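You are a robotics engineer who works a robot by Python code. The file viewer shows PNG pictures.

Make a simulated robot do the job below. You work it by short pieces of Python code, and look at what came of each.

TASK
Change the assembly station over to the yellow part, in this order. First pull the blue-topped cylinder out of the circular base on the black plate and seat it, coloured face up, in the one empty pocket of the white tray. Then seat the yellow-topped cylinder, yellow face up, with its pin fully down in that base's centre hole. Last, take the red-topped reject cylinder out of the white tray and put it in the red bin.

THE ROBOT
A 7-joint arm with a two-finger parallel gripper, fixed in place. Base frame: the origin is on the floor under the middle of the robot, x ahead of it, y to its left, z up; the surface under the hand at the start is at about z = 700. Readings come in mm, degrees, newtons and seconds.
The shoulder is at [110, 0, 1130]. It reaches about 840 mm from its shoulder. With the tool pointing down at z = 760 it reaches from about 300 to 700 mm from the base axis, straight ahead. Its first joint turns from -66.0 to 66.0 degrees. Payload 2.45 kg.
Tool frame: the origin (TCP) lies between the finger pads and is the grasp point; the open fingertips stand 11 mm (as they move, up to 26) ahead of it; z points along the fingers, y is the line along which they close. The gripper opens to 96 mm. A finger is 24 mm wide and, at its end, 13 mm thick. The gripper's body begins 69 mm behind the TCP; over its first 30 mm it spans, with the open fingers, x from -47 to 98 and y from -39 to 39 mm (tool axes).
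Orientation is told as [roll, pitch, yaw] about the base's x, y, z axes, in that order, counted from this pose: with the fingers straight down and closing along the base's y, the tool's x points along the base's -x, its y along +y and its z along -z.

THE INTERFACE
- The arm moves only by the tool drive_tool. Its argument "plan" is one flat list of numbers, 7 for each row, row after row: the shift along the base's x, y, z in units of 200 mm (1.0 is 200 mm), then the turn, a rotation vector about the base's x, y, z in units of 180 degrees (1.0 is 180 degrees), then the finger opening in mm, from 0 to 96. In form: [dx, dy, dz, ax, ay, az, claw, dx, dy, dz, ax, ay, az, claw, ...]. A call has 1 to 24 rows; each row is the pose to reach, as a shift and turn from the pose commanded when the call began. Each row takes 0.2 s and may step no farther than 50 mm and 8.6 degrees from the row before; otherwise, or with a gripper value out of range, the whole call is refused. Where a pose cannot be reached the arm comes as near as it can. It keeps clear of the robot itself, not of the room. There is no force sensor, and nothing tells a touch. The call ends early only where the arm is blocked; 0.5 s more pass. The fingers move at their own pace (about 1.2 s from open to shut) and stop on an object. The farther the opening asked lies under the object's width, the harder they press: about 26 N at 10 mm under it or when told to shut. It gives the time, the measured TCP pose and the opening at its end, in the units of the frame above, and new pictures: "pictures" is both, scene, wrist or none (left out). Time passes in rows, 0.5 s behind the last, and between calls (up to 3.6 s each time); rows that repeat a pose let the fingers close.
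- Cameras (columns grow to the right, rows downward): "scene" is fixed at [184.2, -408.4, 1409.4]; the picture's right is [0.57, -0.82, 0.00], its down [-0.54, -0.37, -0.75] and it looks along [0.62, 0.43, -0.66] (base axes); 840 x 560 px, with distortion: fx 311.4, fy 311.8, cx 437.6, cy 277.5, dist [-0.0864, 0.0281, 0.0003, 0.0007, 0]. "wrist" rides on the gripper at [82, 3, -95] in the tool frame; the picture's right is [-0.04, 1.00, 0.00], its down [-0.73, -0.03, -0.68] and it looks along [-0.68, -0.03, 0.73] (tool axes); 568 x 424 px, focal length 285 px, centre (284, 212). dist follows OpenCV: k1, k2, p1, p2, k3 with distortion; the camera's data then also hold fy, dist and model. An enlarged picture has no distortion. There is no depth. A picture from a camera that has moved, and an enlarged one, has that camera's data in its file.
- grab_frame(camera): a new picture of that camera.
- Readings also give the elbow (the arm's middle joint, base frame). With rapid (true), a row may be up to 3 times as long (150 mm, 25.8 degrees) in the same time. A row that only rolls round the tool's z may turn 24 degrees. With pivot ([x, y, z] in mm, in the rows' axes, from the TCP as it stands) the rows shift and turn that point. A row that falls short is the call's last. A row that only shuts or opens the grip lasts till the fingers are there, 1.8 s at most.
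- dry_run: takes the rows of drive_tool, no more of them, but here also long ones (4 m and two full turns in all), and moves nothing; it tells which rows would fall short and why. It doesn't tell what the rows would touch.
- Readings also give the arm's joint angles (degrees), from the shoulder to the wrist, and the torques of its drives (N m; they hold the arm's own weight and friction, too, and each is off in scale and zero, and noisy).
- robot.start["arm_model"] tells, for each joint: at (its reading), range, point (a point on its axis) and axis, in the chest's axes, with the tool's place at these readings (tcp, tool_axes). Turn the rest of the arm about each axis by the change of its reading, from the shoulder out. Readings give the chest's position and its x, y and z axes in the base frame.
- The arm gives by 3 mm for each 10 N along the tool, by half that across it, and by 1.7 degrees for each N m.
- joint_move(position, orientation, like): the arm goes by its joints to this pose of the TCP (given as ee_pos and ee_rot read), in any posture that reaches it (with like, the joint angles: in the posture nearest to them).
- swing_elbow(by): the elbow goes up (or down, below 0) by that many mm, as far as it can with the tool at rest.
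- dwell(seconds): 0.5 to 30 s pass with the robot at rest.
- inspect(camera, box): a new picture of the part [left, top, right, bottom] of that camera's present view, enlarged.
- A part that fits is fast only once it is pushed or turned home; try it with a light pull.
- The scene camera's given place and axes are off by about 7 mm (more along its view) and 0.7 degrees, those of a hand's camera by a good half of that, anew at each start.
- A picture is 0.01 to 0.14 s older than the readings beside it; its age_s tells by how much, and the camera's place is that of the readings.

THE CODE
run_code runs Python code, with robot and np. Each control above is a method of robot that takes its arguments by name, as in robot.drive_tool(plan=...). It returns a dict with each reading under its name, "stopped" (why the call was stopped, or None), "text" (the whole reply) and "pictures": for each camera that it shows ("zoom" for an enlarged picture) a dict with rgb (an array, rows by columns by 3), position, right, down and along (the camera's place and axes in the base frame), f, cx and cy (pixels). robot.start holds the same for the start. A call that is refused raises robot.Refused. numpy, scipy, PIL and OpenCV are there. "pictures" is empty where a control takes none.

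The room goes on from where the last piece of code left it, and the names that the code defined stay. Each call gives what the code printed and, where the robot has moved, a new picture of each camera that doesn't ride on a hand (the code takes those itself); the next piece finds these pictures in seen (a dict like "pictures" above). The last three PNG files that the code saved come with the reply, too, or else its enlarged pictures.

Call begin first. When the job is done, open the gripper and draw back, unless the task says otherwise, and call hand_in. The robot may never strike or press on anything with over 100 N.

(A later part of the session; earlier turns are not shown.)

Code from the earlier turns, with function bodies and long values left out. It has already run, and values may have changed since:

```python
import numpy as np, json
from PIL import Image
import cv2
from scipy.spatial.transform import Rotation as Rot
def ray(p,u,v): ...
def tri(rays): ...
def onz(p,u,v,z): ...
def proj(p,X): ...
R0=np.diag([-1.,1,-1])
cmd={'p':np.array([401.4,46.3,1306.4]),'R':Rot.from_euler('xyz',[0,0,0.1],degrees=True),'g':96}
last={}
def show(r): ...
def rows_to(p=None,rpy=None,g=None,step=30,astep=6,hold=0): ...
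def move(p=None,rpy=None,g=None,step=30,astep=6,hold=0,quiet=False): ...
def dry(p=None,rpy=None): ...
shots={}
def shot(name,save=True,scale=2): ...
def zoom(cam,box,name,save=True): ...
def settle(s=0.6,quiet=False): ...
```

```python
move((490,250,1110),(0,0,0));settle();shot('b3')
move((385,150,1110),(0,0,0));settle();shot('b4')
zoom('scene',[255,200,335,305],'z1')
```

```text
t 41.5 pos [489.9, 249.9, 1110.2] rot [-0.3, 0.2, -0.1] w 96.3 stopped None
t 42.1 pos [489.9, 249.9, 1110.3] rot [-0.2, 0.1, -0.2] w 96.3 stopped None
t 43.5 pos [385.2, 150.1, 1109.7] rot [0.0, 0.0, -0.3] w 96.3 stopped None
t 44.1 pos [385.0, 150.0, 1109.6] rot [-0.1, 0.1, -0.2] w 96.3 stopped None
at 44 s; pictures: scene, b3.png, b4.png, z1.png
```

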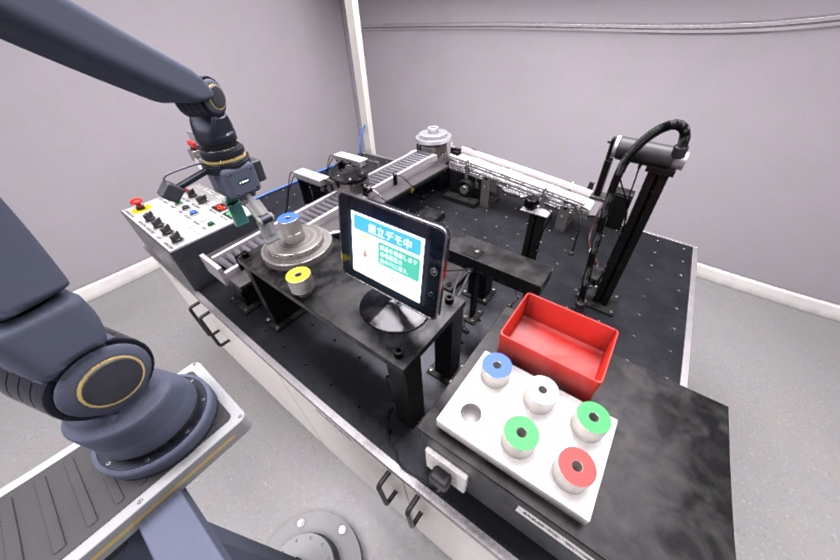

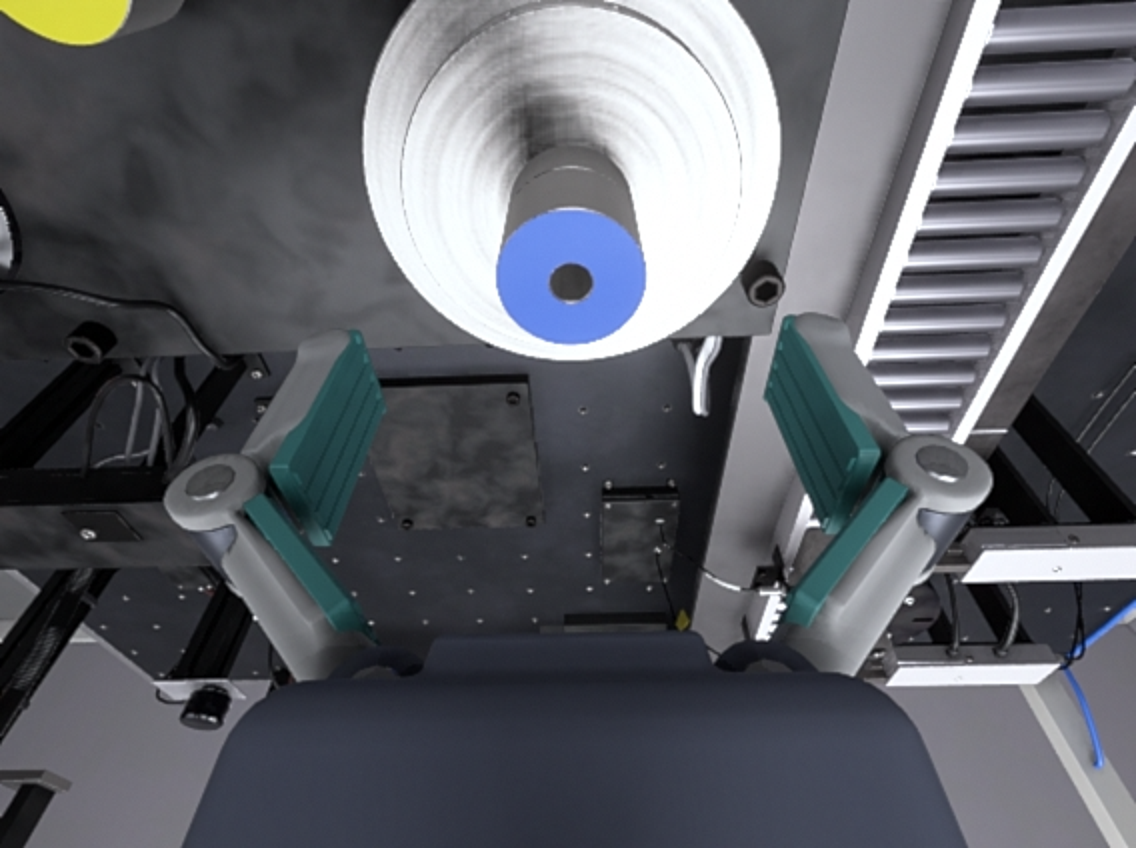

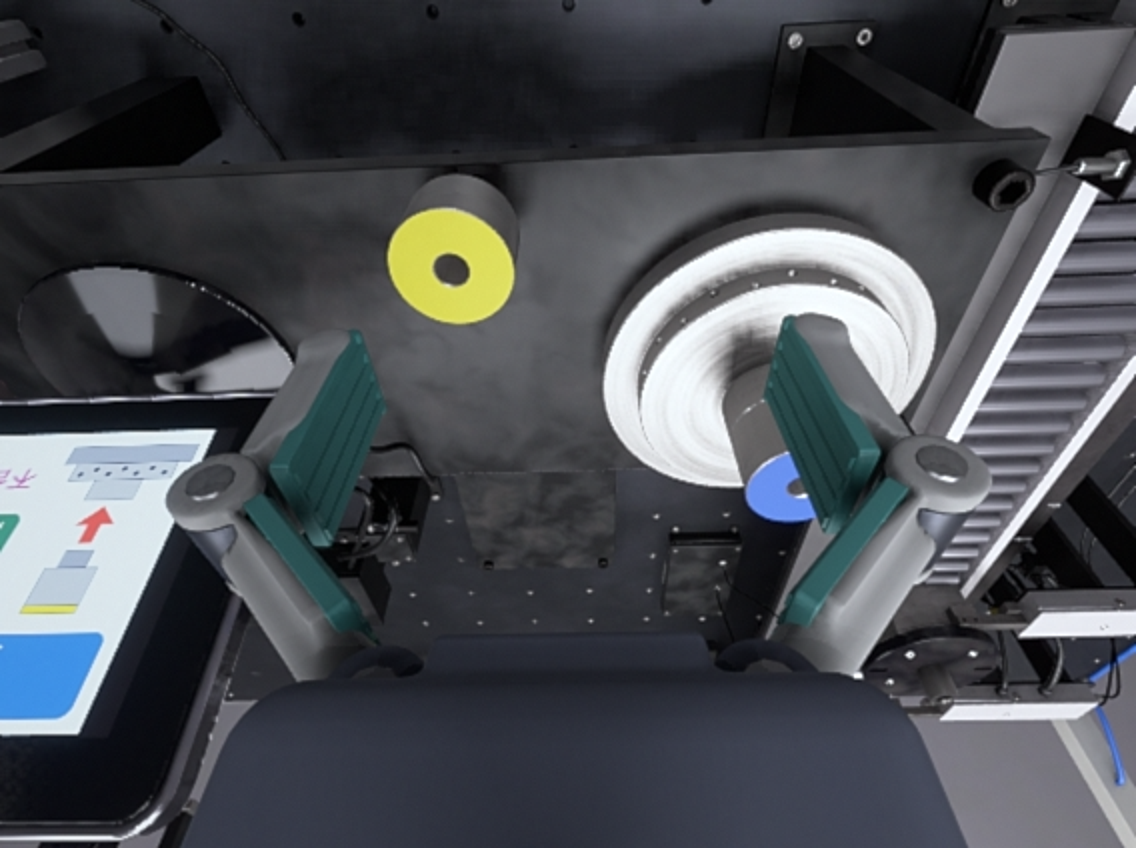

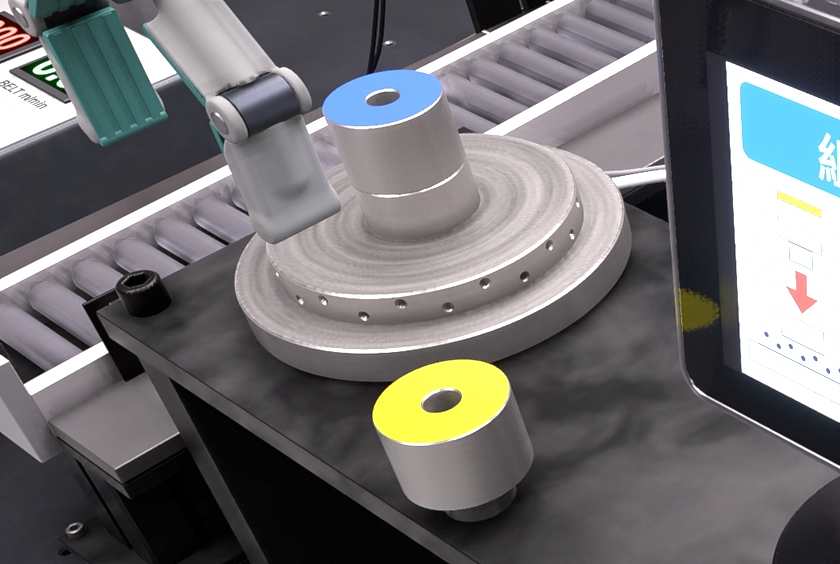

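```python
from scipy.ndimage import map_coordinates, gaussian_filter
from scipy.optimize import least_squares
np.set_printoptions(precision=2,suppress=True)
fm=np.zeros((424,568),np.uint8)
cv2.fillPoly(fm,[np.array([(146,166),(184,160),(198,204),(170,275),(200,320),(300,312),(370,312),(400,262),(378,198),(388,152),(428,152),(455,212),(500,225),(500,424),(70,424),(78,230),(118,218)])],1)
def score(rgb,kind):
    a=rgb.astype(float);r,g,b=a[...,0],a[...,1],a[...,2]
    return {'blue':b-(r+g)/2,'red':r-(g+b)/2,'green':g-(r+b)/2,'yellow':(r+g)/2-b,'dark':-(r+g+b)/3,'light':(r+g+b)/3}[kind]
def circ(c,n=72,th=None):
    th=np.linspace(0,2*np.pi,n,endpoint=False) if th is None else th
    return np.stack([c[0]+c[3]*np.cos(th),c[1]+c[3]*np.sin(th),np.full(len(th),c[2])],1)
def edges(p,c,kind,w=6,minc=25,mask=fm,n=72,th=None):
    sc=gaussian_filter(score(p['rgb'],kind),0.5);H,W=sc.shape
    X=circ(c,n,th)
    if ((X-p['position'])@p['along']).min()<20: return np.zeros((0,2))
    uv=proj(p,X);uv2=proj(p,circ([c[0],c[1],c[2],c[3]+0.1],n,th));out=[]
    s=np.arange(-w,w+.01,0.25)
    for q,q2 in zip(uv,uv2):
        nn=(q2-q)/np.linalg.norm(q2-q);pts=q+s[:,None]*nn
        if pts.min()<1 or pts[:,0].max()>W-2 or pts[:,1].max()>H-2: continue
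        if mask is not None and mask[pts[:,1].astype(int),pts[:,0].astype(int)].any(): continue
        v=map_coordinates(sc,[pts[:,1]-0.5,pts[:,0]-0.5],order=1);g=-np.gradient(v)*4
        i=np.argmax(g)
        if i<4 or i>len(s)-5 or g[i]<minc/2.5: continue
        lo,hi=max(0,i-6),min(len(s),i+7);ww=np.clip(g[lo:hi]-0.3*g[i],0,None)
        out.append(q+nn*(ww@s[lo:hi]/ww.sum()))
    return np.array(out).reshape(-1,2)
def corr(p,h,mode='cam'):
    # h: 3 shift (camera axes), 3 rot deg (camera axes)
    q=dict(p)
    if mode=='cam':
        M=np.stack([p['right'],p['down'],p['along']],1);o=np.array(p['position'],float)
    else:
        R=Rot.from_euler('xyz',p['ee_rot'],degrees=True).as_matrix()@R0
        M=R@Mt;o=p['ee_pos']+R@ot
    U,_,V=np.linalg.svd(M);M=U@V
    q['position']=o+M@h[:3];M=M@Rot.from_rotvec(h[3:6],degrees=True).as_matrix()
    q['right'],q['down'],q['along']=M.T
    return q
Ms=[];os_=[]
for k,p in shots.items():
    if k[0] in 'tb':
        R=Rot.from_euler('xyz',p['ee_rot'],degrees=True).as_matrix()@R0
        Ms.append(R.T@np.stack([p['right'],p['down'],p['along']],1));os_.append(R.T@(p['position']-p['ee_pos']))
Mt=np.mean(Ms,0);ot=np.mean(os_,0);print(ot,np.std(os_,0))
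def backz(p,uv,z):
    d=p['along']+((uv[:,0]-p['cx'])/p['f'])[:,None]*p['right']+((uv[:,1]-p['cy'])/p['f'])[:,None]*p['down']
    t=(z-p['position'][2])/d[:,2]
    return p['position']+d*t[:,None],t
def cres(p,uv,c):
    X,t=backz(p,uv,c[2]);return (np.hypot(X[:,0]-c[0],X[:,1]-c[1])-c[3])*p['f']/t
init={'blueT':('blue',{'t1':(665,335),'t3':(558,407),'t5':(509,431),'t7':(593,478),'t4':(657,502)}),
'green1':('green',{'t1':(485,180),'t2':(604,135),'t3':(622,181),'t5':(430,148),'t6':(485,315)}),
'green2':('green',{'t0':(370,193),'t2':(664,378),'t3':(300,106),'t6':(478,497)}),
'red':('red',{'t1':(293,188),'t2':(511,312),'t4':(229,373),'t7':(38,311)}),
'pocket':('dark',{'t1':(668,144),'t3':(695,294),'t4':(660,305),'t5':(630,251),'t6':(650,154),'t7':(586,233)}),
'blue':('blue',{'b0':(712,335),'b1':(556,344),'b2':(708,215),'b3':(571,282)}),
'yellow':('yellow',{'b0':(343,96),'b2':(335,306),'b4':(451,269)})}
C={}
for n,(k,o) in init.items():
    x,e=tri([ray(shots[s],u/2,v/2) for s,(u,v) in o.items()]);print(n,x,e);C[n]=np.r_[x,25 if n!='pocket' else 16]
```

```text
[ 82.5    4.1  -93.85] [0.42 0.64 0.94]
blueT [ 479.96 -313.25  949.87] [0.9, 0.6, 0.8, 0.8, 0.7]
green1 [ 400.43 -393.6   949.31] [0.8, 1.3, 0.8, 0.8, 1.0]
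green2 [ 480.51 -473.84  949.12] [2.3, 1.4, 0.8, 1.2]
red [ 400.92 -474.98  949.26] [1.1, 0.9, 0.2, 0.3]
pocket [ 399.75 -313.13  914.2 ] [0.6, 0.8, 0.6, 1.0, 1.2, 0.4]
blue [ 500.13  251.27 1035.62] [0.5, 0.2, 0.1, 0.7]
yellow [408.76 103.28 994.16] [0.4, 0.1, 0.4]
at 44 s; pictures: none, as the robot has not moved
```

```python
kinds={n:k for n,(k,o) in init.items()}
grp={n:('b' if n in('blue','yellow') else 't') for n in kinds}
views=[k for k in shots if k[0] in 'tb' and k!='t0']
def collect(h,w,mode,dp=None):
    obs=[]
    for v in views:
        p=corr(shots[v],h+(dp[v] if dp else 0),mode)
        for n in C:
            if grp[n]!=v[0]: continue
            e=edges(p,C[n],kinds[n],w=w)
            if len(e)>15: obs.append((v,n,e))
    return obs
def ba(obs,h,mode,perview=False):
    names=list(C)
    x0=np.r_[h,np.concatenate([C[n] for n in names]),np.zeros(6*len(views) if perview else 0)]
    def f(x):
        o=6+4*len(names)
        P={v:corr(shots[v],x[:6]+(x[o+6*i:o+6*i+6] if perview else 0),mode) for i,v in enumerate(views)}
        r=[cres(P[v],e,x[6+4*names.index(n):10+4*names.index(n)])/0.6 for v,n,e in obs]
        r.append(x[:6]/np.array([4,4,4,.5,.5,.5]))
        if perview: r.append((x[o:].reshape(-1,6)/np.array([.4,.4,.4,.08,.08,.08])).ravel())
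        return np.concatenate(r)
    s=least_squares(f,x0,loss='soft_l1')
    for i,n in enumerate(names): C[n]=s.x[6+4*i:10+4*i]
    o=6+4*len(names)
    dp={v:s.x[o+6*i:o+6*i+6] for i,v in enumerate(views)} if perview else None
    return s.x[:6],np.sqrt(np.mean(s.fun**2))*0.6,dp
res={}
for mode in ('ee','cam'):
    h=np.zeros(6)
    for w in (7,4,3):
        obs=collect(h,w,mode);h,e,_=ba(obs,h,mode)
    print(mode,h,e,len(obs));[print('  ',n,C[n]) for n in C]
    h,e,dp=ba(obs,h,mode,True)
    print(mode,'perview',h,e,np.std(list(dp.values()),0));[print('  ',n,C[n]) for n in C]
    res[mode]=(h.copy(),{n:c.copy() for n,c in C.items()},dp)
```

```text
ee [ -1.69  24.08 -28.99  -0.49   0.07  -0.16] 0.5391669728589888 42
   blueT [ 479.63 -314.63  990.7    24.86]
   green1 [ 399.9  -394.88  989.79   24.48]
   green2 [ 479.99 -474.65  990.39   24.62]
   red [ 400.08 -475.06  989.93   24.63]
   pocket [ 399.63 -314.81  954.97   16.71]
   blue [ 499.87  250.15 1073.68   24.56]
   yellow [ 409.32  101.68 1034.05   24.81]
ee perview [-0.95 -0.62 -0.67 -0.18 -0.11 -0.09] 0.21608638563848886 [0.33 0.25 0.38 0.03 0.04 0.1 ]
   blueT [ 479.88 -314.67  952.01   24.82]
   green1 [ 399.72 -394.66  951.8    24.45]
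   green2 [ 479.73 -474.64  951.94   24.61]
   red [ 399.61 -474.55  952.17   24.58]
   pocket [ 399.69 -314.65  916.51   16.71]
   blue [ 500.53  250.23 1034.69   24.63]
   yellow [409.01 101.56 995.55  24.84]
cam [ -1.18 -11.59   9.98  -0.47   0.08  -0.36] 0.5775202895784265 42
   blueT [ 479.99 -313.91  937.14   24.88]
   green1 [ 400.36 -394.57  936.32   24.55]
   green2 [ 481.58 -474.61  936.39   24.89]
   red [ 400.58 -474.73  937.17   24.75]
   pocket [ 399.85 -314.46  901.36   16.73]
   blue [ 499.73  250.43 1021.74   24.52]
   yellow [409.55 101.84 981.37  24.86]
cam perview [-0.51 -0.81 -0.76 -0.17 -0.23  0.07] 0.21149993628620403 [0.14 0.32 0.34 0.04 0.06 0.11]
   blueT [ 481.04 -314.34  950.47   24.99]
   green1 [ 400.05 -394.62  950.35   24.63]
   green2 [ 480.49 -475.52  950.42   24.82]
   red [ 399.72 -475.1   950.74   24.76]
   pocket [ 400.24 -314.11  914.84   16.81]
   blue [ 500.44  250.21 1034.97   24.66]
   yellow [408.36 102.35 995.98  24.74]
at 44 s; pictures: none, as the robot has not moved
```

```python
move((440,230,1130),(0,-22,0));settle();shot('b5',save=False)
move((500,240,1130),(0,22,0));settle();shot('b6')
move((470,230,1130),(22,0,0));settle();shot('b7',save=False)
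move((470,250,1130),(-22,0,0));settle();shot('b8')
move((500,250,1100),(0,0,0),g=70);settle();shot('b9')
views=[k for k in shots if k[0] in 'tb' and k not in('t0','b9')]
for mode in ('ee','cam'):
    h,Cc,dp=res[mode];C={n:c.copy() for n,c in Cc.items()}
    for w in (6,3):
        obs=collect(h,w,mode);h,e,dp=ba(obs,h,mode,True)
    print(mode,'perview',h,e,np.std(list(dp.values()),0));[print('  ',n,C[n]) for n in C]
    res[mode]=(h.copy(),{n:c.copy() for n,c in C.items()},dp)
```

```text
t 45.2 pos [439.2, 231.8, 1130.7] rot [-0.1, -21.7, -0.4] w 96.3 stopped None
t 45.8 pos [439.0, 231.4, 1131.0] rot [0.0, -21.7, -0.4] w 96.3 stopped None
t 47.8 pos [500.7, 240.9, 1131.3] rot [0.0, 22.2, -0.1] w 96.3 stopped None
t 48.4 pos [500.7, 240.9, 1131.1] rot [-0.2, 21.9, 0.0] w 96.3 stopped None
t 50.0 pos [469.4, 230.1, 1132.9] rot [21.9, -0.1, -0.2] w 96.3 stopped None
t 50.6 pos [469.6, 230.1, 1132.4] rot [21.6, 0.0, -0.1] w 96.3 stopped None
t 52.5 pos [469.1, 250.9, 1131.0] rot [-22.1, -0.2, -0.3] w 96.3 stopped None
t 53.1 pos [469.1, 250.7, 1130.7] rot [-22.0, -0.2, -0.2] w 96.3 stopped None
t 54.3 pos [501.4, 251.2, 1102.3] rot [-0.1, -0.1, -0.2] w 69.9 stopped None
t 54.9 pos [501.3, 251.0, 1102.4] rot [-0.2, -0.1, -0.2] w 69.9 stopped None
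ee perview [-1.37  4.24 -5.8  -0.16 -0.04 -0.11] 0.23012508127600634 [0.29 0.27 0.61 0.06 0.05 0.09]
   blueT [ 479.84 -314.74  959.06   24.81]
   green1 [ 399.78 -394.8   958.84   24.45]
   green2 [ 479.89 -474.69  958.89   24.61]
   red [ 399.77 -474.67  959.16   24.56]
   pocket [ 399.64 -314.78  923.62   16.71]
   blue [ 500.08  250.09 1042.35   24.61]
   yellow [ 409.05  101.46 1002.74   24.8 ]
cam perview [-0.7   3.14 -4.89 -0.17 -0.1  -0.  ] 0.22104431324949247 [0.22 0.31 0.44 0.05 0.05 0.12]
   blueT [ 480.89 -314.04  956.4    24.97]
   green1 [ 400.17 -394.44  956.22   24.6 ]
   green2 [ 480.75 -475.11  956.19   24.81]
   red [ 400.02 -474.87  956.51   24.73]
   pocket [ 400.16 -313.98  920.83   16.8 ]
   blue [ 500.14  250.52 1041.03   24.67]
   yellow [ 408.58  102.55 1002.12   24.69]
at 55 s; pictures: scene, b6.png, b8.png, b9.png
```

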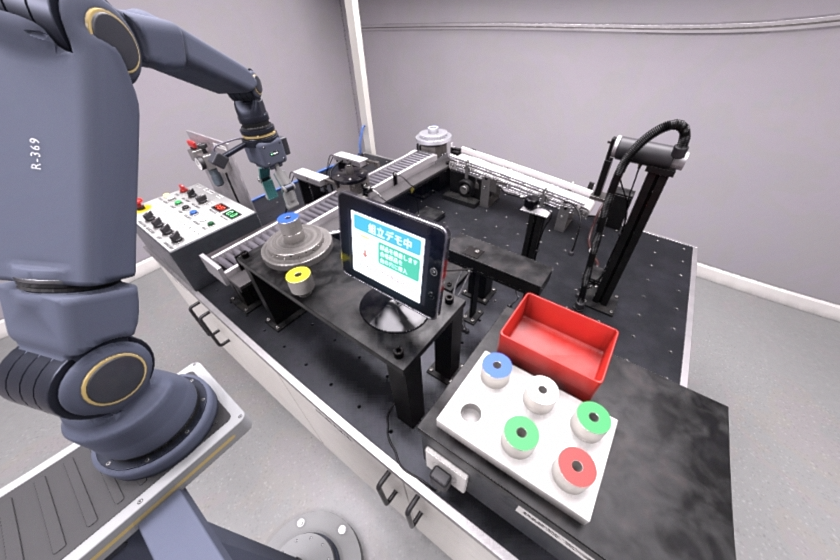

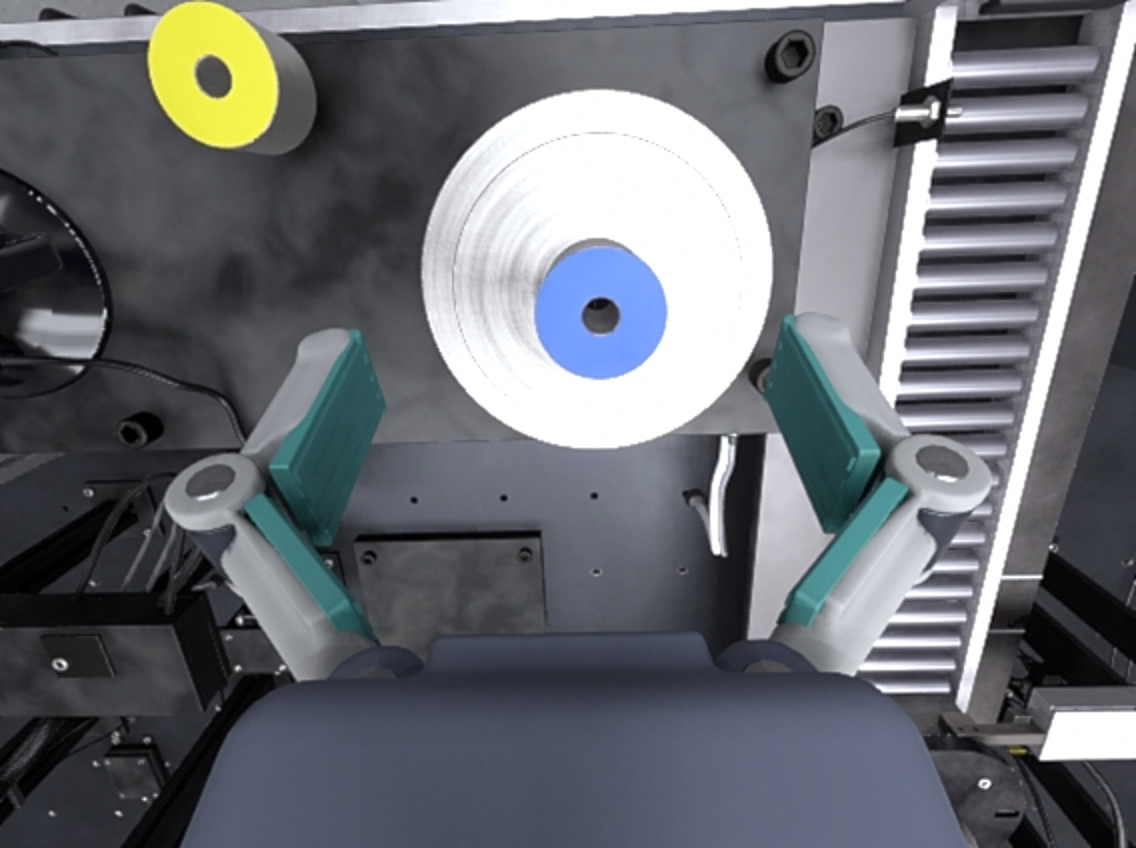

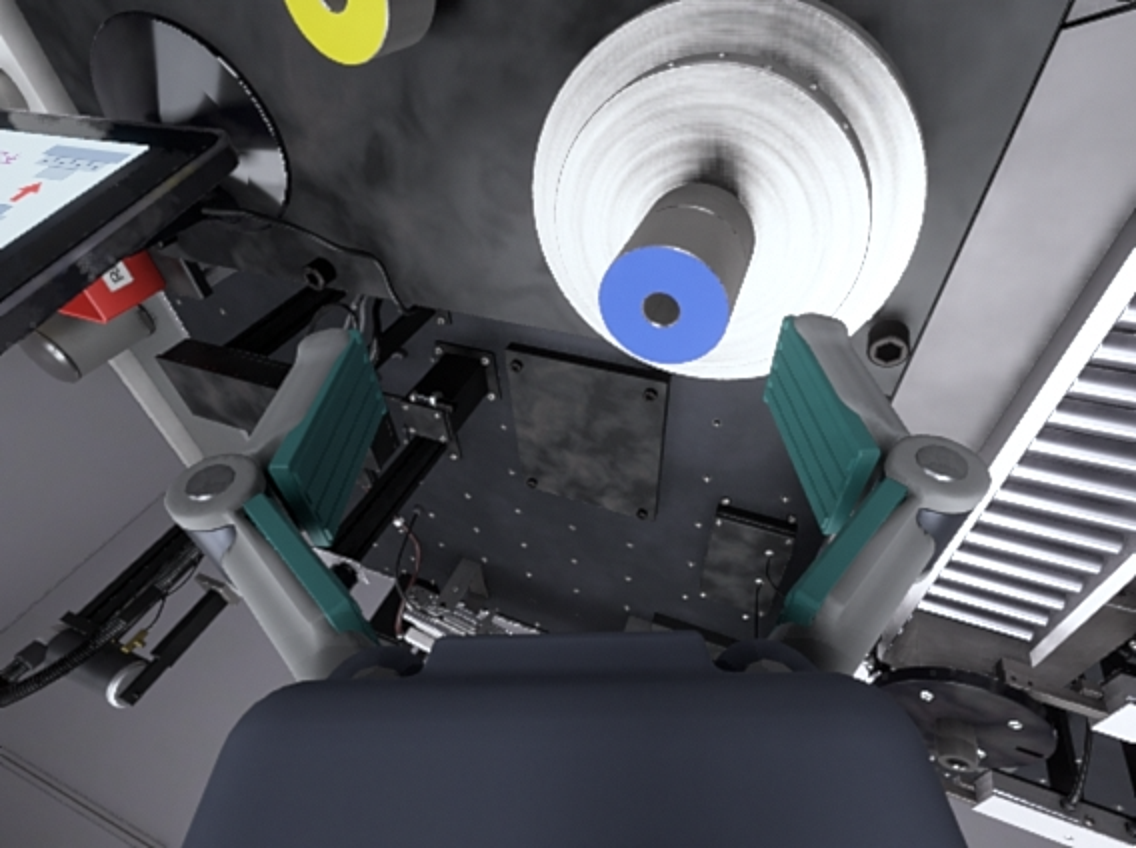

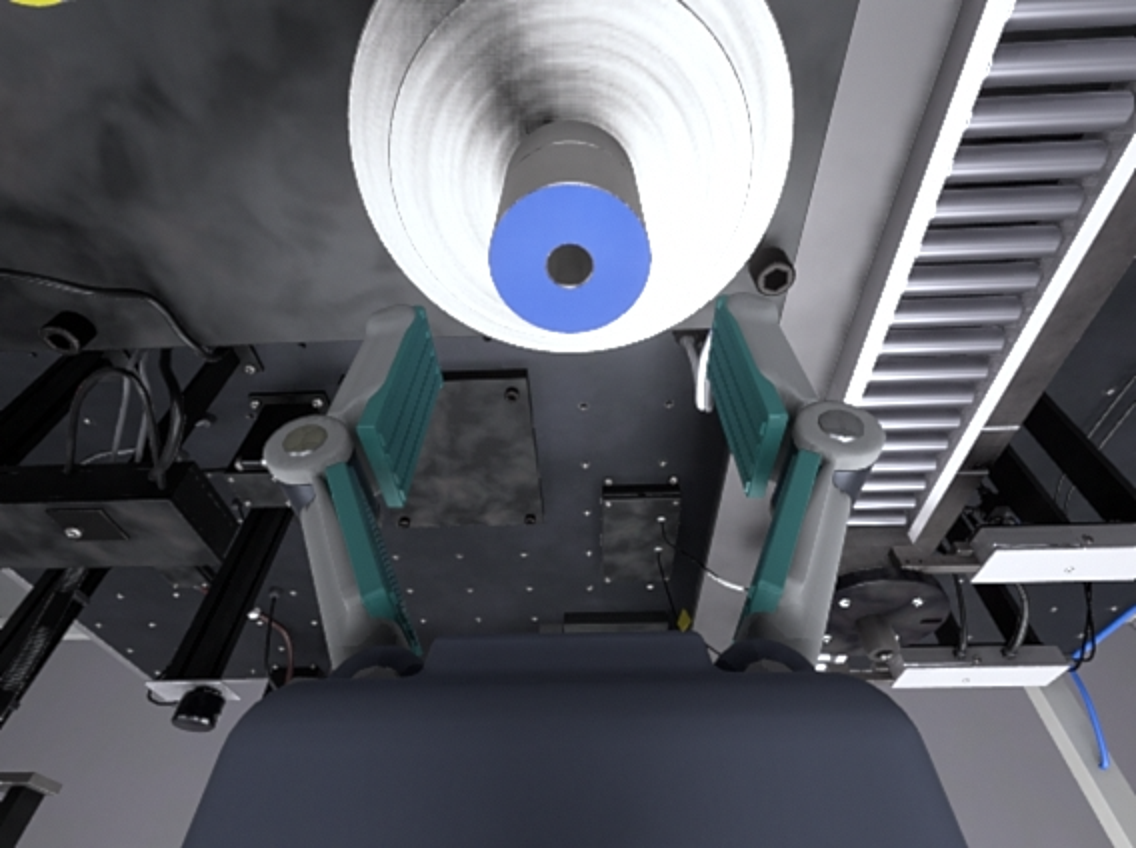

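```python
H=res['ee'][0]
tp={'ee_pos':np.zeros(3),'ee_rot':np.zeros(3),'f':284.6,'cx':284.,'cy':212.}
def toolcam(p=None):
    q=dict(tp)
    if p is not None: q.update({k:p[k] for k in('f','cx','cy','rgb')})
    return corr(q,H,'ee')   # frame: base-like axes at TCP (x fwd,y left,z up)
T=toolcam();print(T['position'])
for y,uv in [(-48.15,(358,333)),(-48.15,(386,406)),(48.15,(786,318)),(48.15,(764,396)),(-48.15,(288,468)),(48.15,(862,452)),(-35,(424,309)),(-35,(442,381)),(35,(718,299)),(35,(707,372))]:
    o,d=ray(T,uv[0]/2,uv[1]/2);print(y,o+d*(y-o[1])/d[1])
p=zoom('wrist',[214,40,354,180],'zb');print({k:v for k,v in p.items() if k!='rgb'},p['rgb'].shape)
from PIL import ImageDraw
def overlay(p,circs,name,sc=1):
    im=Image.fromarray(p['rgb']);im=im.resize((im.width*sc,im.height*sc),Image.BICUBIC);d=ImageDraw.Draw(im)
    for c in circs:
        for u,v in proj(p,circ(c,60))*sc: d.ellipse([u-1,v-1,u+1,v+1],fill=(255,0,0))
    im.save(name+'.png')
C={n:c.copy() for n,c in res['ee'][1].items()}
b=C['blue'];overlay(corr(p,H,'ee'),[b,[b[0],b[1],b[2]-35,25],[b[0],b[1],b[2]-55,25]],'zb')
```

```text
[-83.37   2.77 100.99]
-48.15 [-12.12 -48.15  -8.21]
-48.15 [ 11.34 -48.15  -9.76]
48.15 [-12.92  48.15  -7.41]
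48.15 [10.61 48.15 -8.55]
-48.15 [-13.33 -48.15  34.68]
48.15 [-14.72  48.15  35.75]
-35 [-11.65 -35.   -18.44]
-35 [ 10.86 -35.   -18.86]
35 [-12.68  35.   -16.76]
35 [  8.43  35.   -16.2 ]
{'position': array([ 417.6,  256. , 1196.3]), 'right': array([ 0.04,  1.  , -0.  ]), 'down': array([ 0.73, -0.03,  0.68]), 'along': array([ 0.68, -0.03, -0.73]), 'f': 862.0, 'cx': 284.0, 'cy': 520.9, 'age_s': 0.03, 'ee_pos': array([ 501.3,  251. , 1102.4]), 'ee_rot': array([-0.2, -0.1, -0.2])} (424, 568, 3)
at 55 s; pictures: zb.png
```

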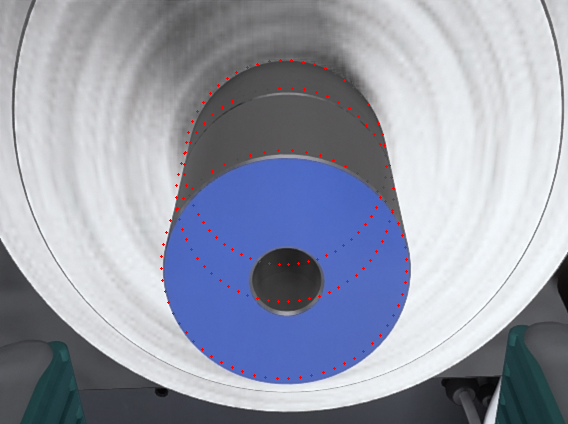

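```python
def goto(p,rpy=(0,0,0),tol=0.5,n=4,step=15,g=None):
    p=np.array(p,float)
    off=cmd.get('off',np.zeros(3))
    move(p+off,rpy,g=g,step=step,quiet=True);settle(0.5,True)
    for i in range(n):
        e=p-np.array(last['ee_pos'])
        if np.abs(e).max()<tol: break
        move(cmd['p']+np.clip(0.8*e,-3,3),quiet=True,hold=1);settle(0.5,True)
    cmd['off']=np.clip(cmd['p']-p,-2,2)*0.5
    show(last);print('   cmd',cmd['p'])
def fitc(p,c,kind,fix=(),w=8,mask=None,th=None,n=120,minc=15):
    c=np.array(c,float);free=[i for i in range(4) if i not in fix]
    for ww in (w,max(3,w/2)):
        e=edges(p,c,kind,w=ww,mask=mask,th=th,n=n,minc=minc)
        def f(x):
            cc=c.copy();cc[free]=x;return cres(p,e,cc)
        s=least_squares(f,c[free],loss='soft_l1',f_scale=0.5);c[free]=s.x
    return c,len(e),float(np.median(np.abs(s.fun)))
goto((500.2,250.2,1070))
goto((500.2,250.2,1036),step=8)
p=shot('g0');pz=zoom('wrist',[204,120,364,280],'g0z')
print(fitc(toolcam(pz),[0,0,6,24.6],'blue',fix=(3,),w=12))
zoom('scene',[255,170,335,275],'z1')
```

```text
t 60.4 pos [499.2, 249.8, 1069.8] rot [-0.2, -0.1, -0.2] w 69.9 stopped None
   cmd [ 500.28  249.72 1068.88]
t 66.3 pos [500.5, 249.2, 1036.2] rot [-0.2, -0.1, -0.2] w 69.9 stopped None
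   cmd [ 501.52  249.64 1034.4 ]
(array([-0.56,  0.67,  6.69, 24.6 ]), 120, 0.20515164753659987)
at 66 s; pictures: scene, g0.png, g0z.png, z1.png
```

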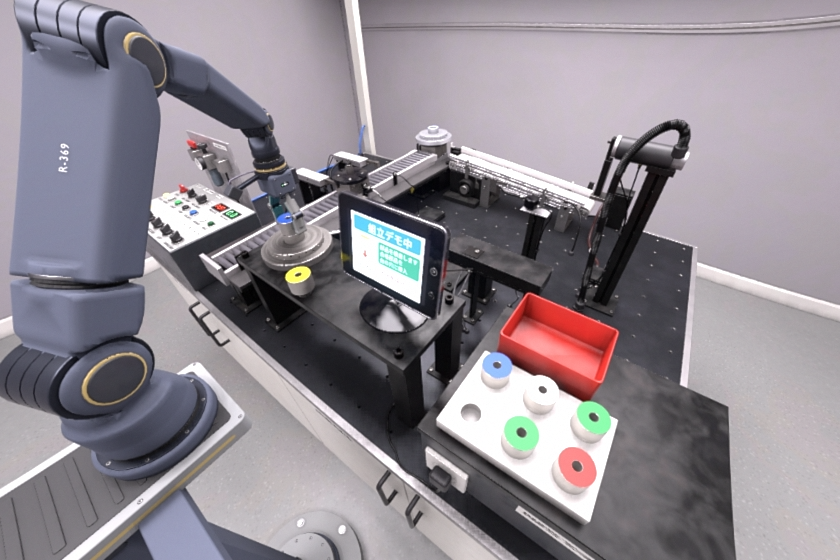

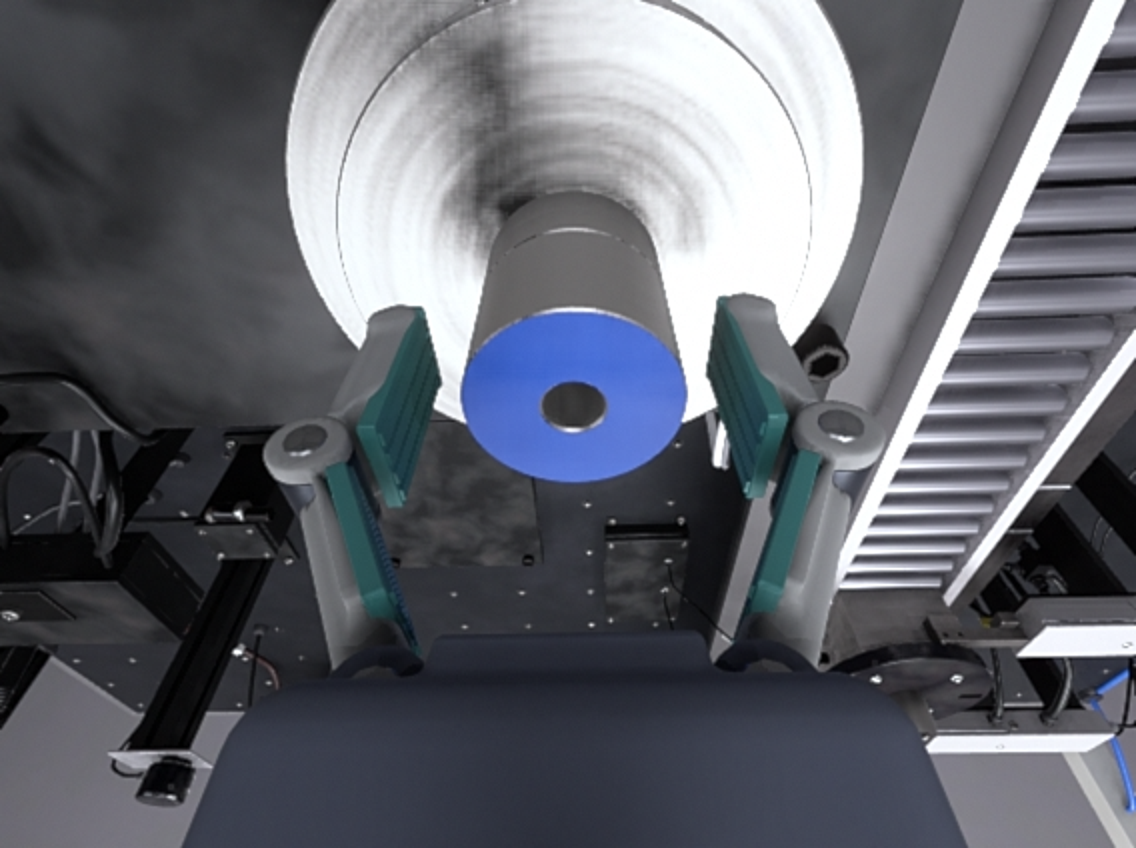

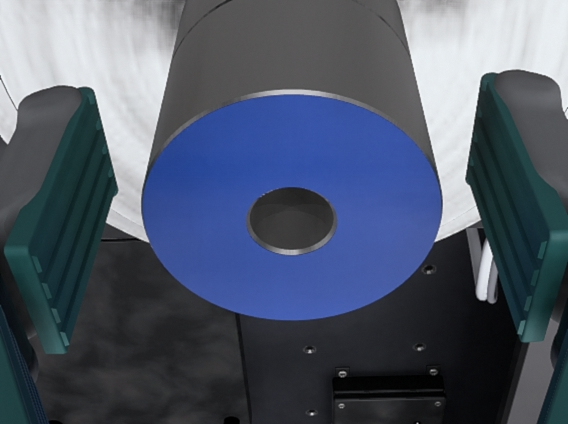

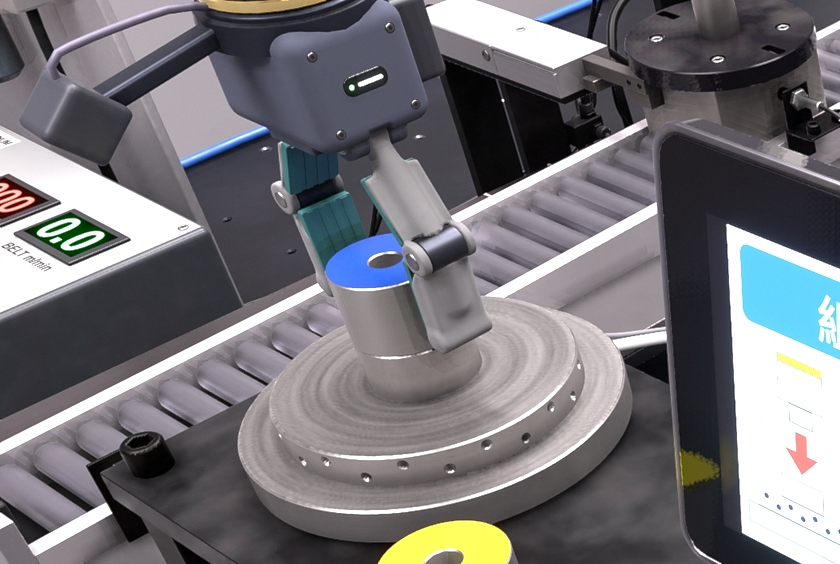

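```python
def grip(g):
    r=move(g=g,hold=2,quiet=True);settle(0.6);return r
def inhand(kind,name,z=6):
    pz=zoom('wrist',[204,110,364,270],name)
    r=fitc(toolcam(pz),[0,0,z,24.6],kind,fix=(3,),w=14);print('in hand',r);return r[0]
grip(36);print(last['joint torques'])
hb0=inhand('blue','g1z')
grasp_blue=np.array(last['ee_pos']);cmd_blue=cmd['p'].copy()
move(cmd['p']+[0,0,8],step=2);settle();print(last['joint torques'])
hb1=inhand('blue','g2z')
zoom('scene',[255,170,335,275],'z1')
```

```text
t 68.5 pos [501.5, 249.9, 1037.5] rot [0.0, 0.1, -0.2] w 50.0 stopped None
[0.63, -11.29, 0.57, -5.04, 0.1, -0.02, -0.04]
in hand (array([-1.54,  0.18,  6.81, 24.6 ]), 120, 0.10106911832702305)
t 69.7 pos [501.9, 249.7, 1043.2] rot [0.0, 0.0, -0.2] w 50.0 stopped None
t 70.3 pos [501.9, 249.7, 1043.1] rot [0.0, 0.1, -0.2] w 50.0 stopped None
[0.11, -12.1, 0.47, -5.87, 0.01, 0.01, -0.01]
in hand (array([-1.53,  0.18,  6.8 , 24.6 ]), 120, 0.084960026560753)
at 70 s; pictures: scene, g1z.png, g2z.png, z1.png
```

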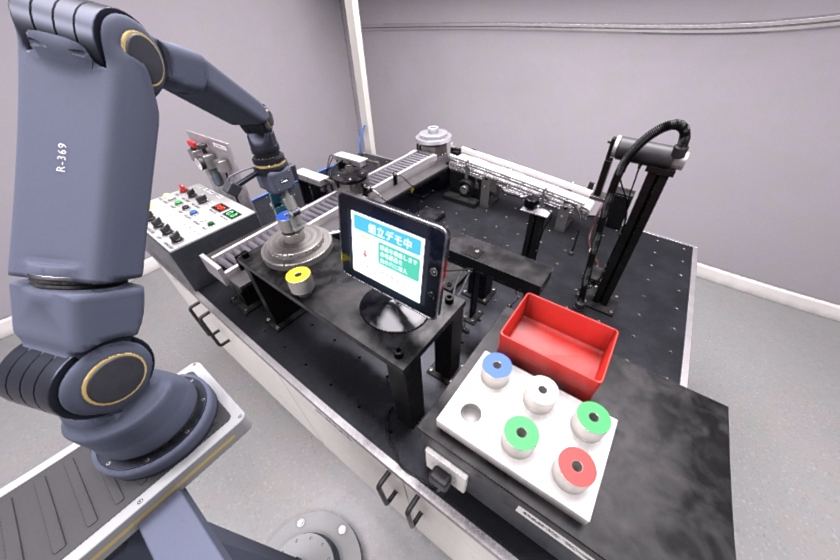

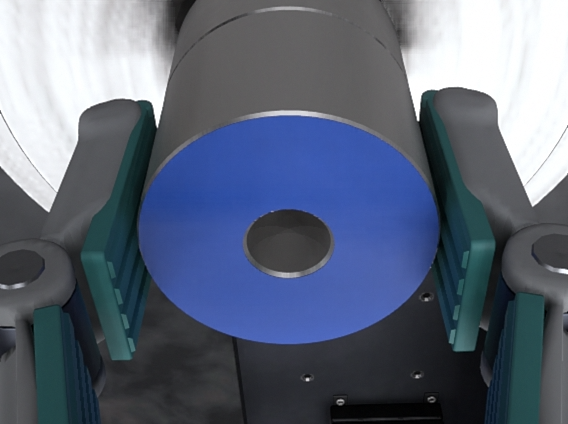

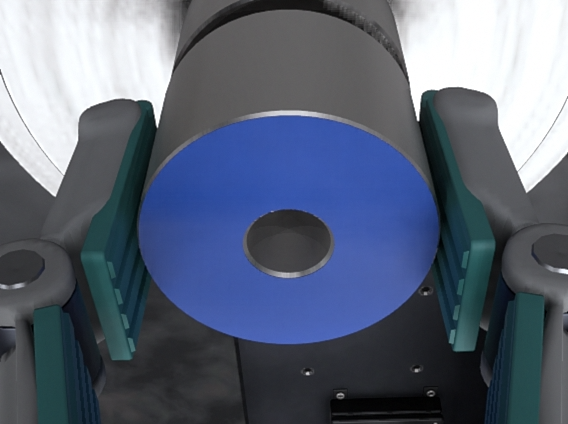

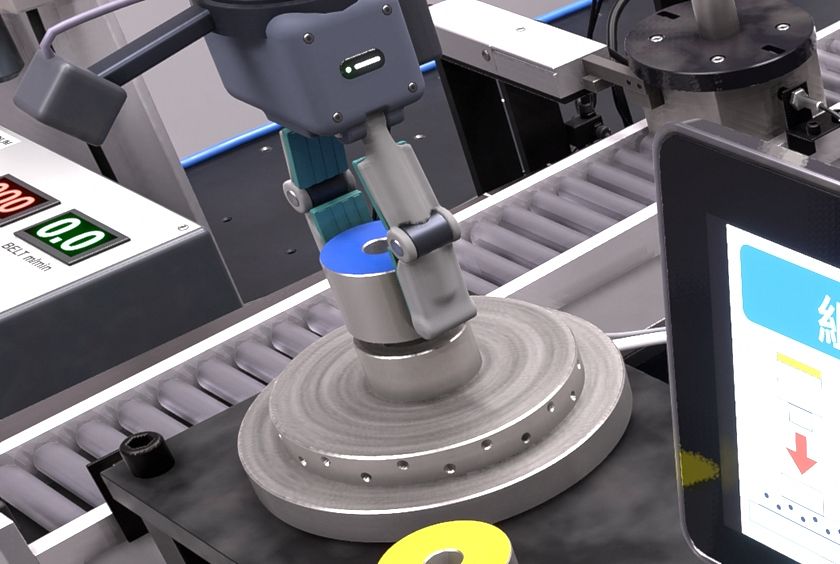

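```python
move(cmd['p']+[0,0,24],step=3);move(cmd['p']+[0,0,30],step=10);settle();print(last['joint torques'])
hb2=inhand('blue','g2z');shot('g3')
zoom('scene',[255,160,335,265],'z1')
```

```text
t 72.3 pos [502.7, 250.5, 1068.0] rot [0.0, 0.1, -0.2] w 50.0 stopped None
t 73.3 pos [501.3, 248.9, 1097.8] rot [0.0, 0.1, -0.2] w 50.0 stopped None
t 73.9 pos [501.4, 248.8, 1097.7] rot [0.0, 0.1, -0.2] w 50.0 stopped None
[0.37, -11.75, 0.57, -6.15, 0.0, -0.03, -0.02]
in hand (array([-1.53,  0.18,  6.81, 24.6 ]), 120, 0.07389239299421077)
at 74 s; pictures: scene, g2z.png, g3.png, z1.png
```

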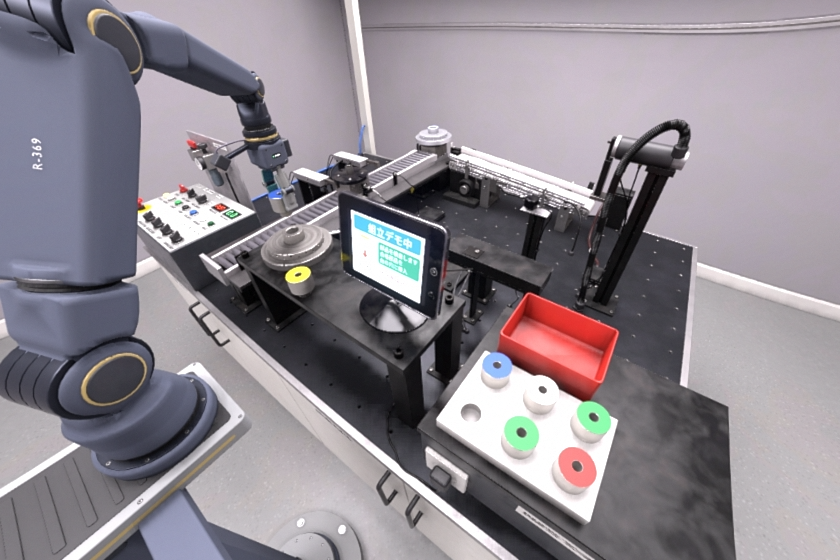

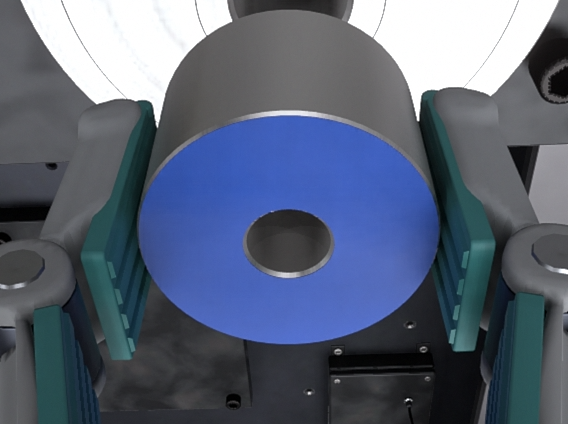

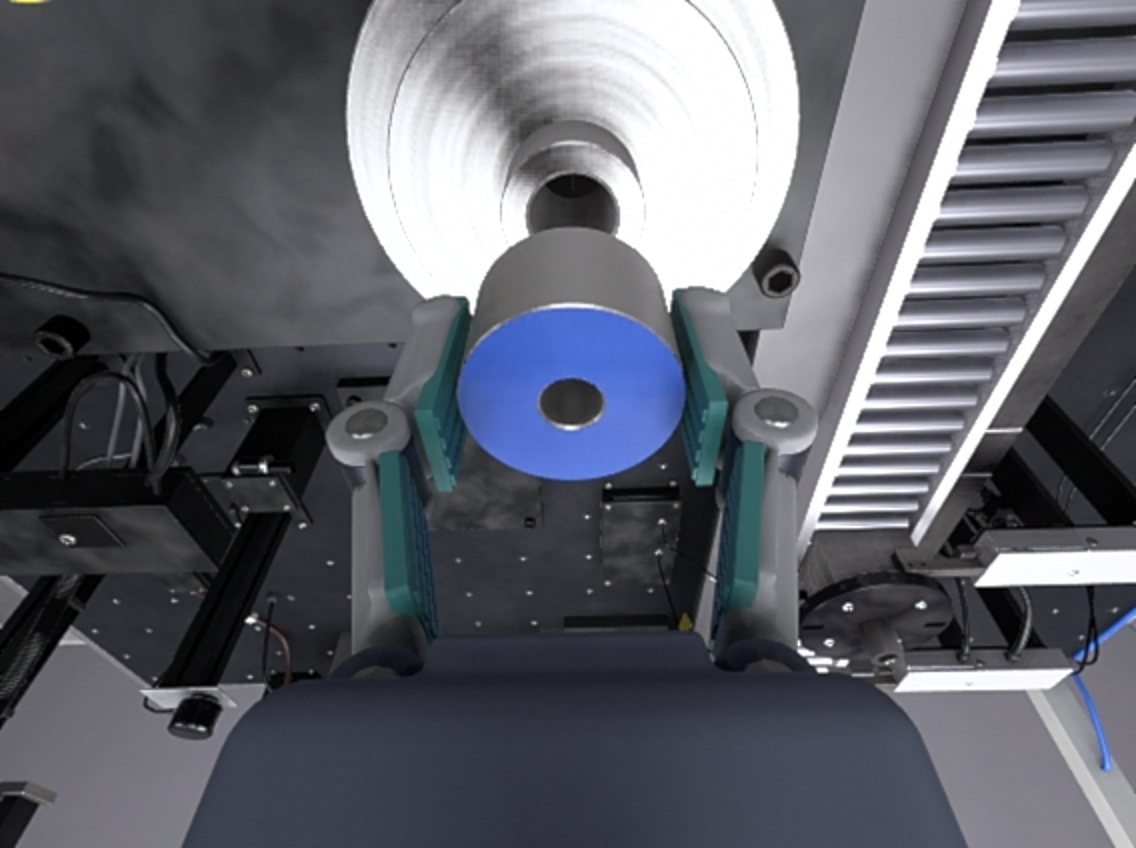

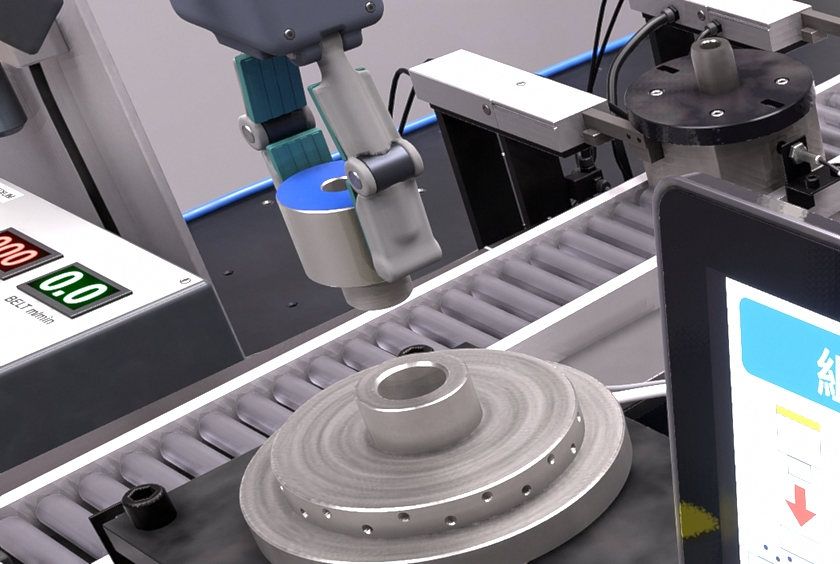

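```python
move((490,250,1150),step=20);move((390,220,1280),step=25);move((380,-315,1280),step=25);move((400,-315,1100),step=25)
goto((401.2,-314.8,1030))
hb=inhand('blue','g2z');p=shot('p0')
pz=zoom('wrist',[224,40,344,160],'p0z')
print(fitc(corr(pz,H,'ee'),C['pocket'],'dark',fix=(2,),w=10,th=np.linspace(0,2*np.pi,120)))
```

```text
t 74.9 pos [489.3, 250.9, 1152.1] rot [0.1, 0.1, -0.2] w 50.0 stopped None
t 76.9 pos [388.5, 220.2, 1281.0] rot [0.0, 0.1, -0.2] w 50.0 stopped None
t 81.7 pos [380.8, -315.3, 1279.8] rot [0.0, 0.0, -0.2] w 50.0 stopped None
t 83.7 pos [397.4, -315.9, 1101.1] rot [0.1, 0.1, -0.2] w 50.0 stopped None
t 90.3 pos [402.1, -315.5, 1030.7] rot [0.0, 0.1, -0.2] w 50.0 stopped None
   cmd [ 402.26 -315.72 1028.8 ]
in hand (array([-1.46,  0.17,  6.82, 24.6 ]), 120, 0.10297123414762882)
(array([ 400.55, -315.01,  923.62,   16.98]), 90, 0.09457044083623367)
at 90 s; pictures: scene, g2z.png, p0.png, p0z.png
```

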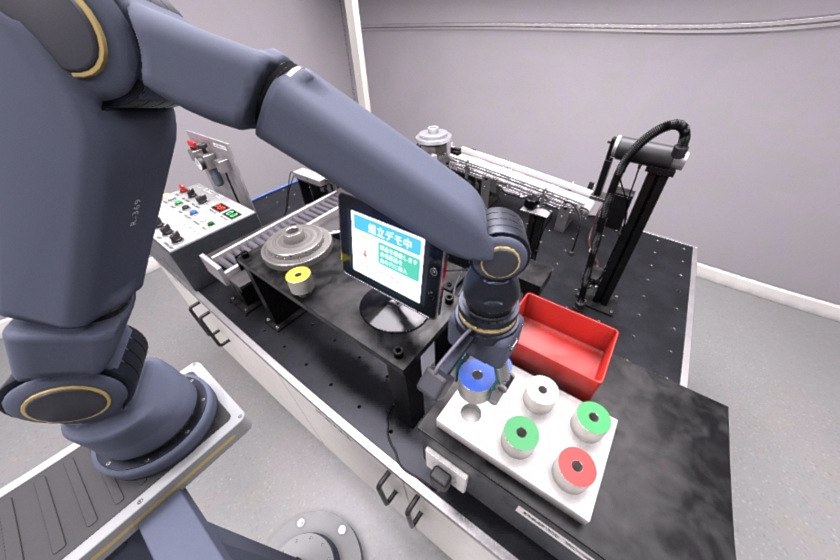

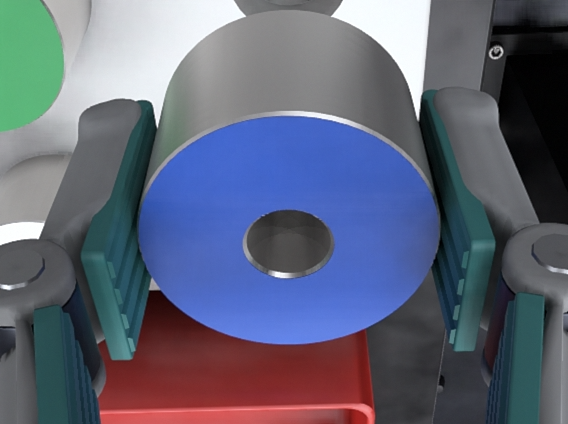

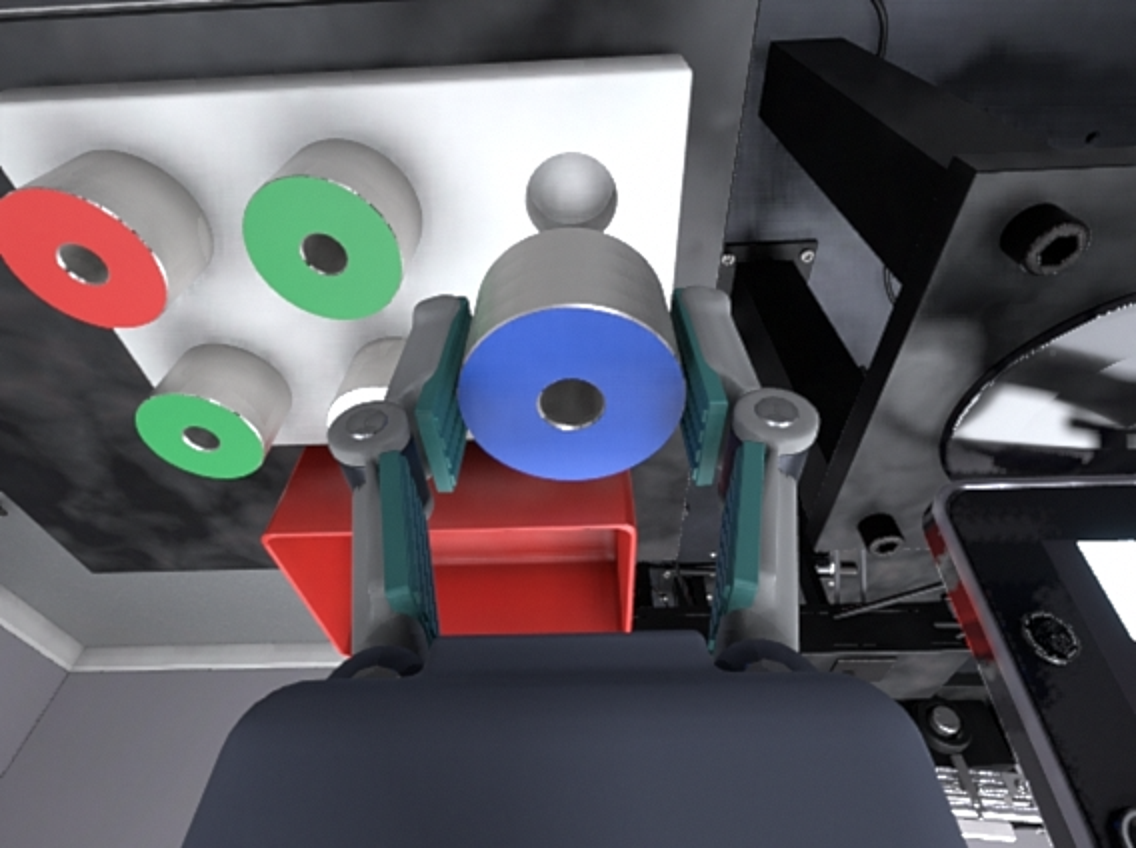

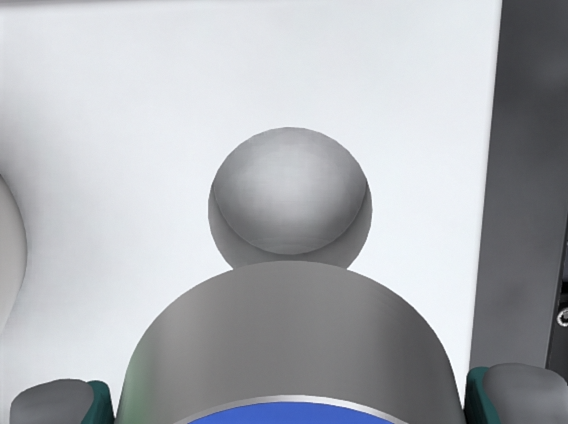

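```python
goto((401.4,-315.0,978),step=8,tol=0.6)
print(last['joint torques'])
p=shot('p1')
for n in ('green1','red'):
    print(n,fitc(corr(p,H,'ee'),C[n],kinds[n],fix=(2,3),w=4),C[n])
zoom('scene',[425,350,535,450],'z1')
```

```text
t 96.7 pos [401.6, -314.6, 978.2] rot [0.0, 0.0, -0.2] w 50.0 stopped None
   cmd [ 401.37 -315.38  976.76]
[0.18, -11.35, -1.12, -4.98, -0.01, -0.03, 0.01]
green1 (array([ 400.51, -395.24,  958.84,   24.45]), 120, 0.2781228515223071) [ 399.78 -394.8   958.84   24.45]
red (array([ 400.76, -475.34,  959.16,   24.56]), 43, 0.20058211574340445) [ 399.77 -474.67  959.16   24.56]
at 97 s; pictures: scene, p1.png, z1.png
```

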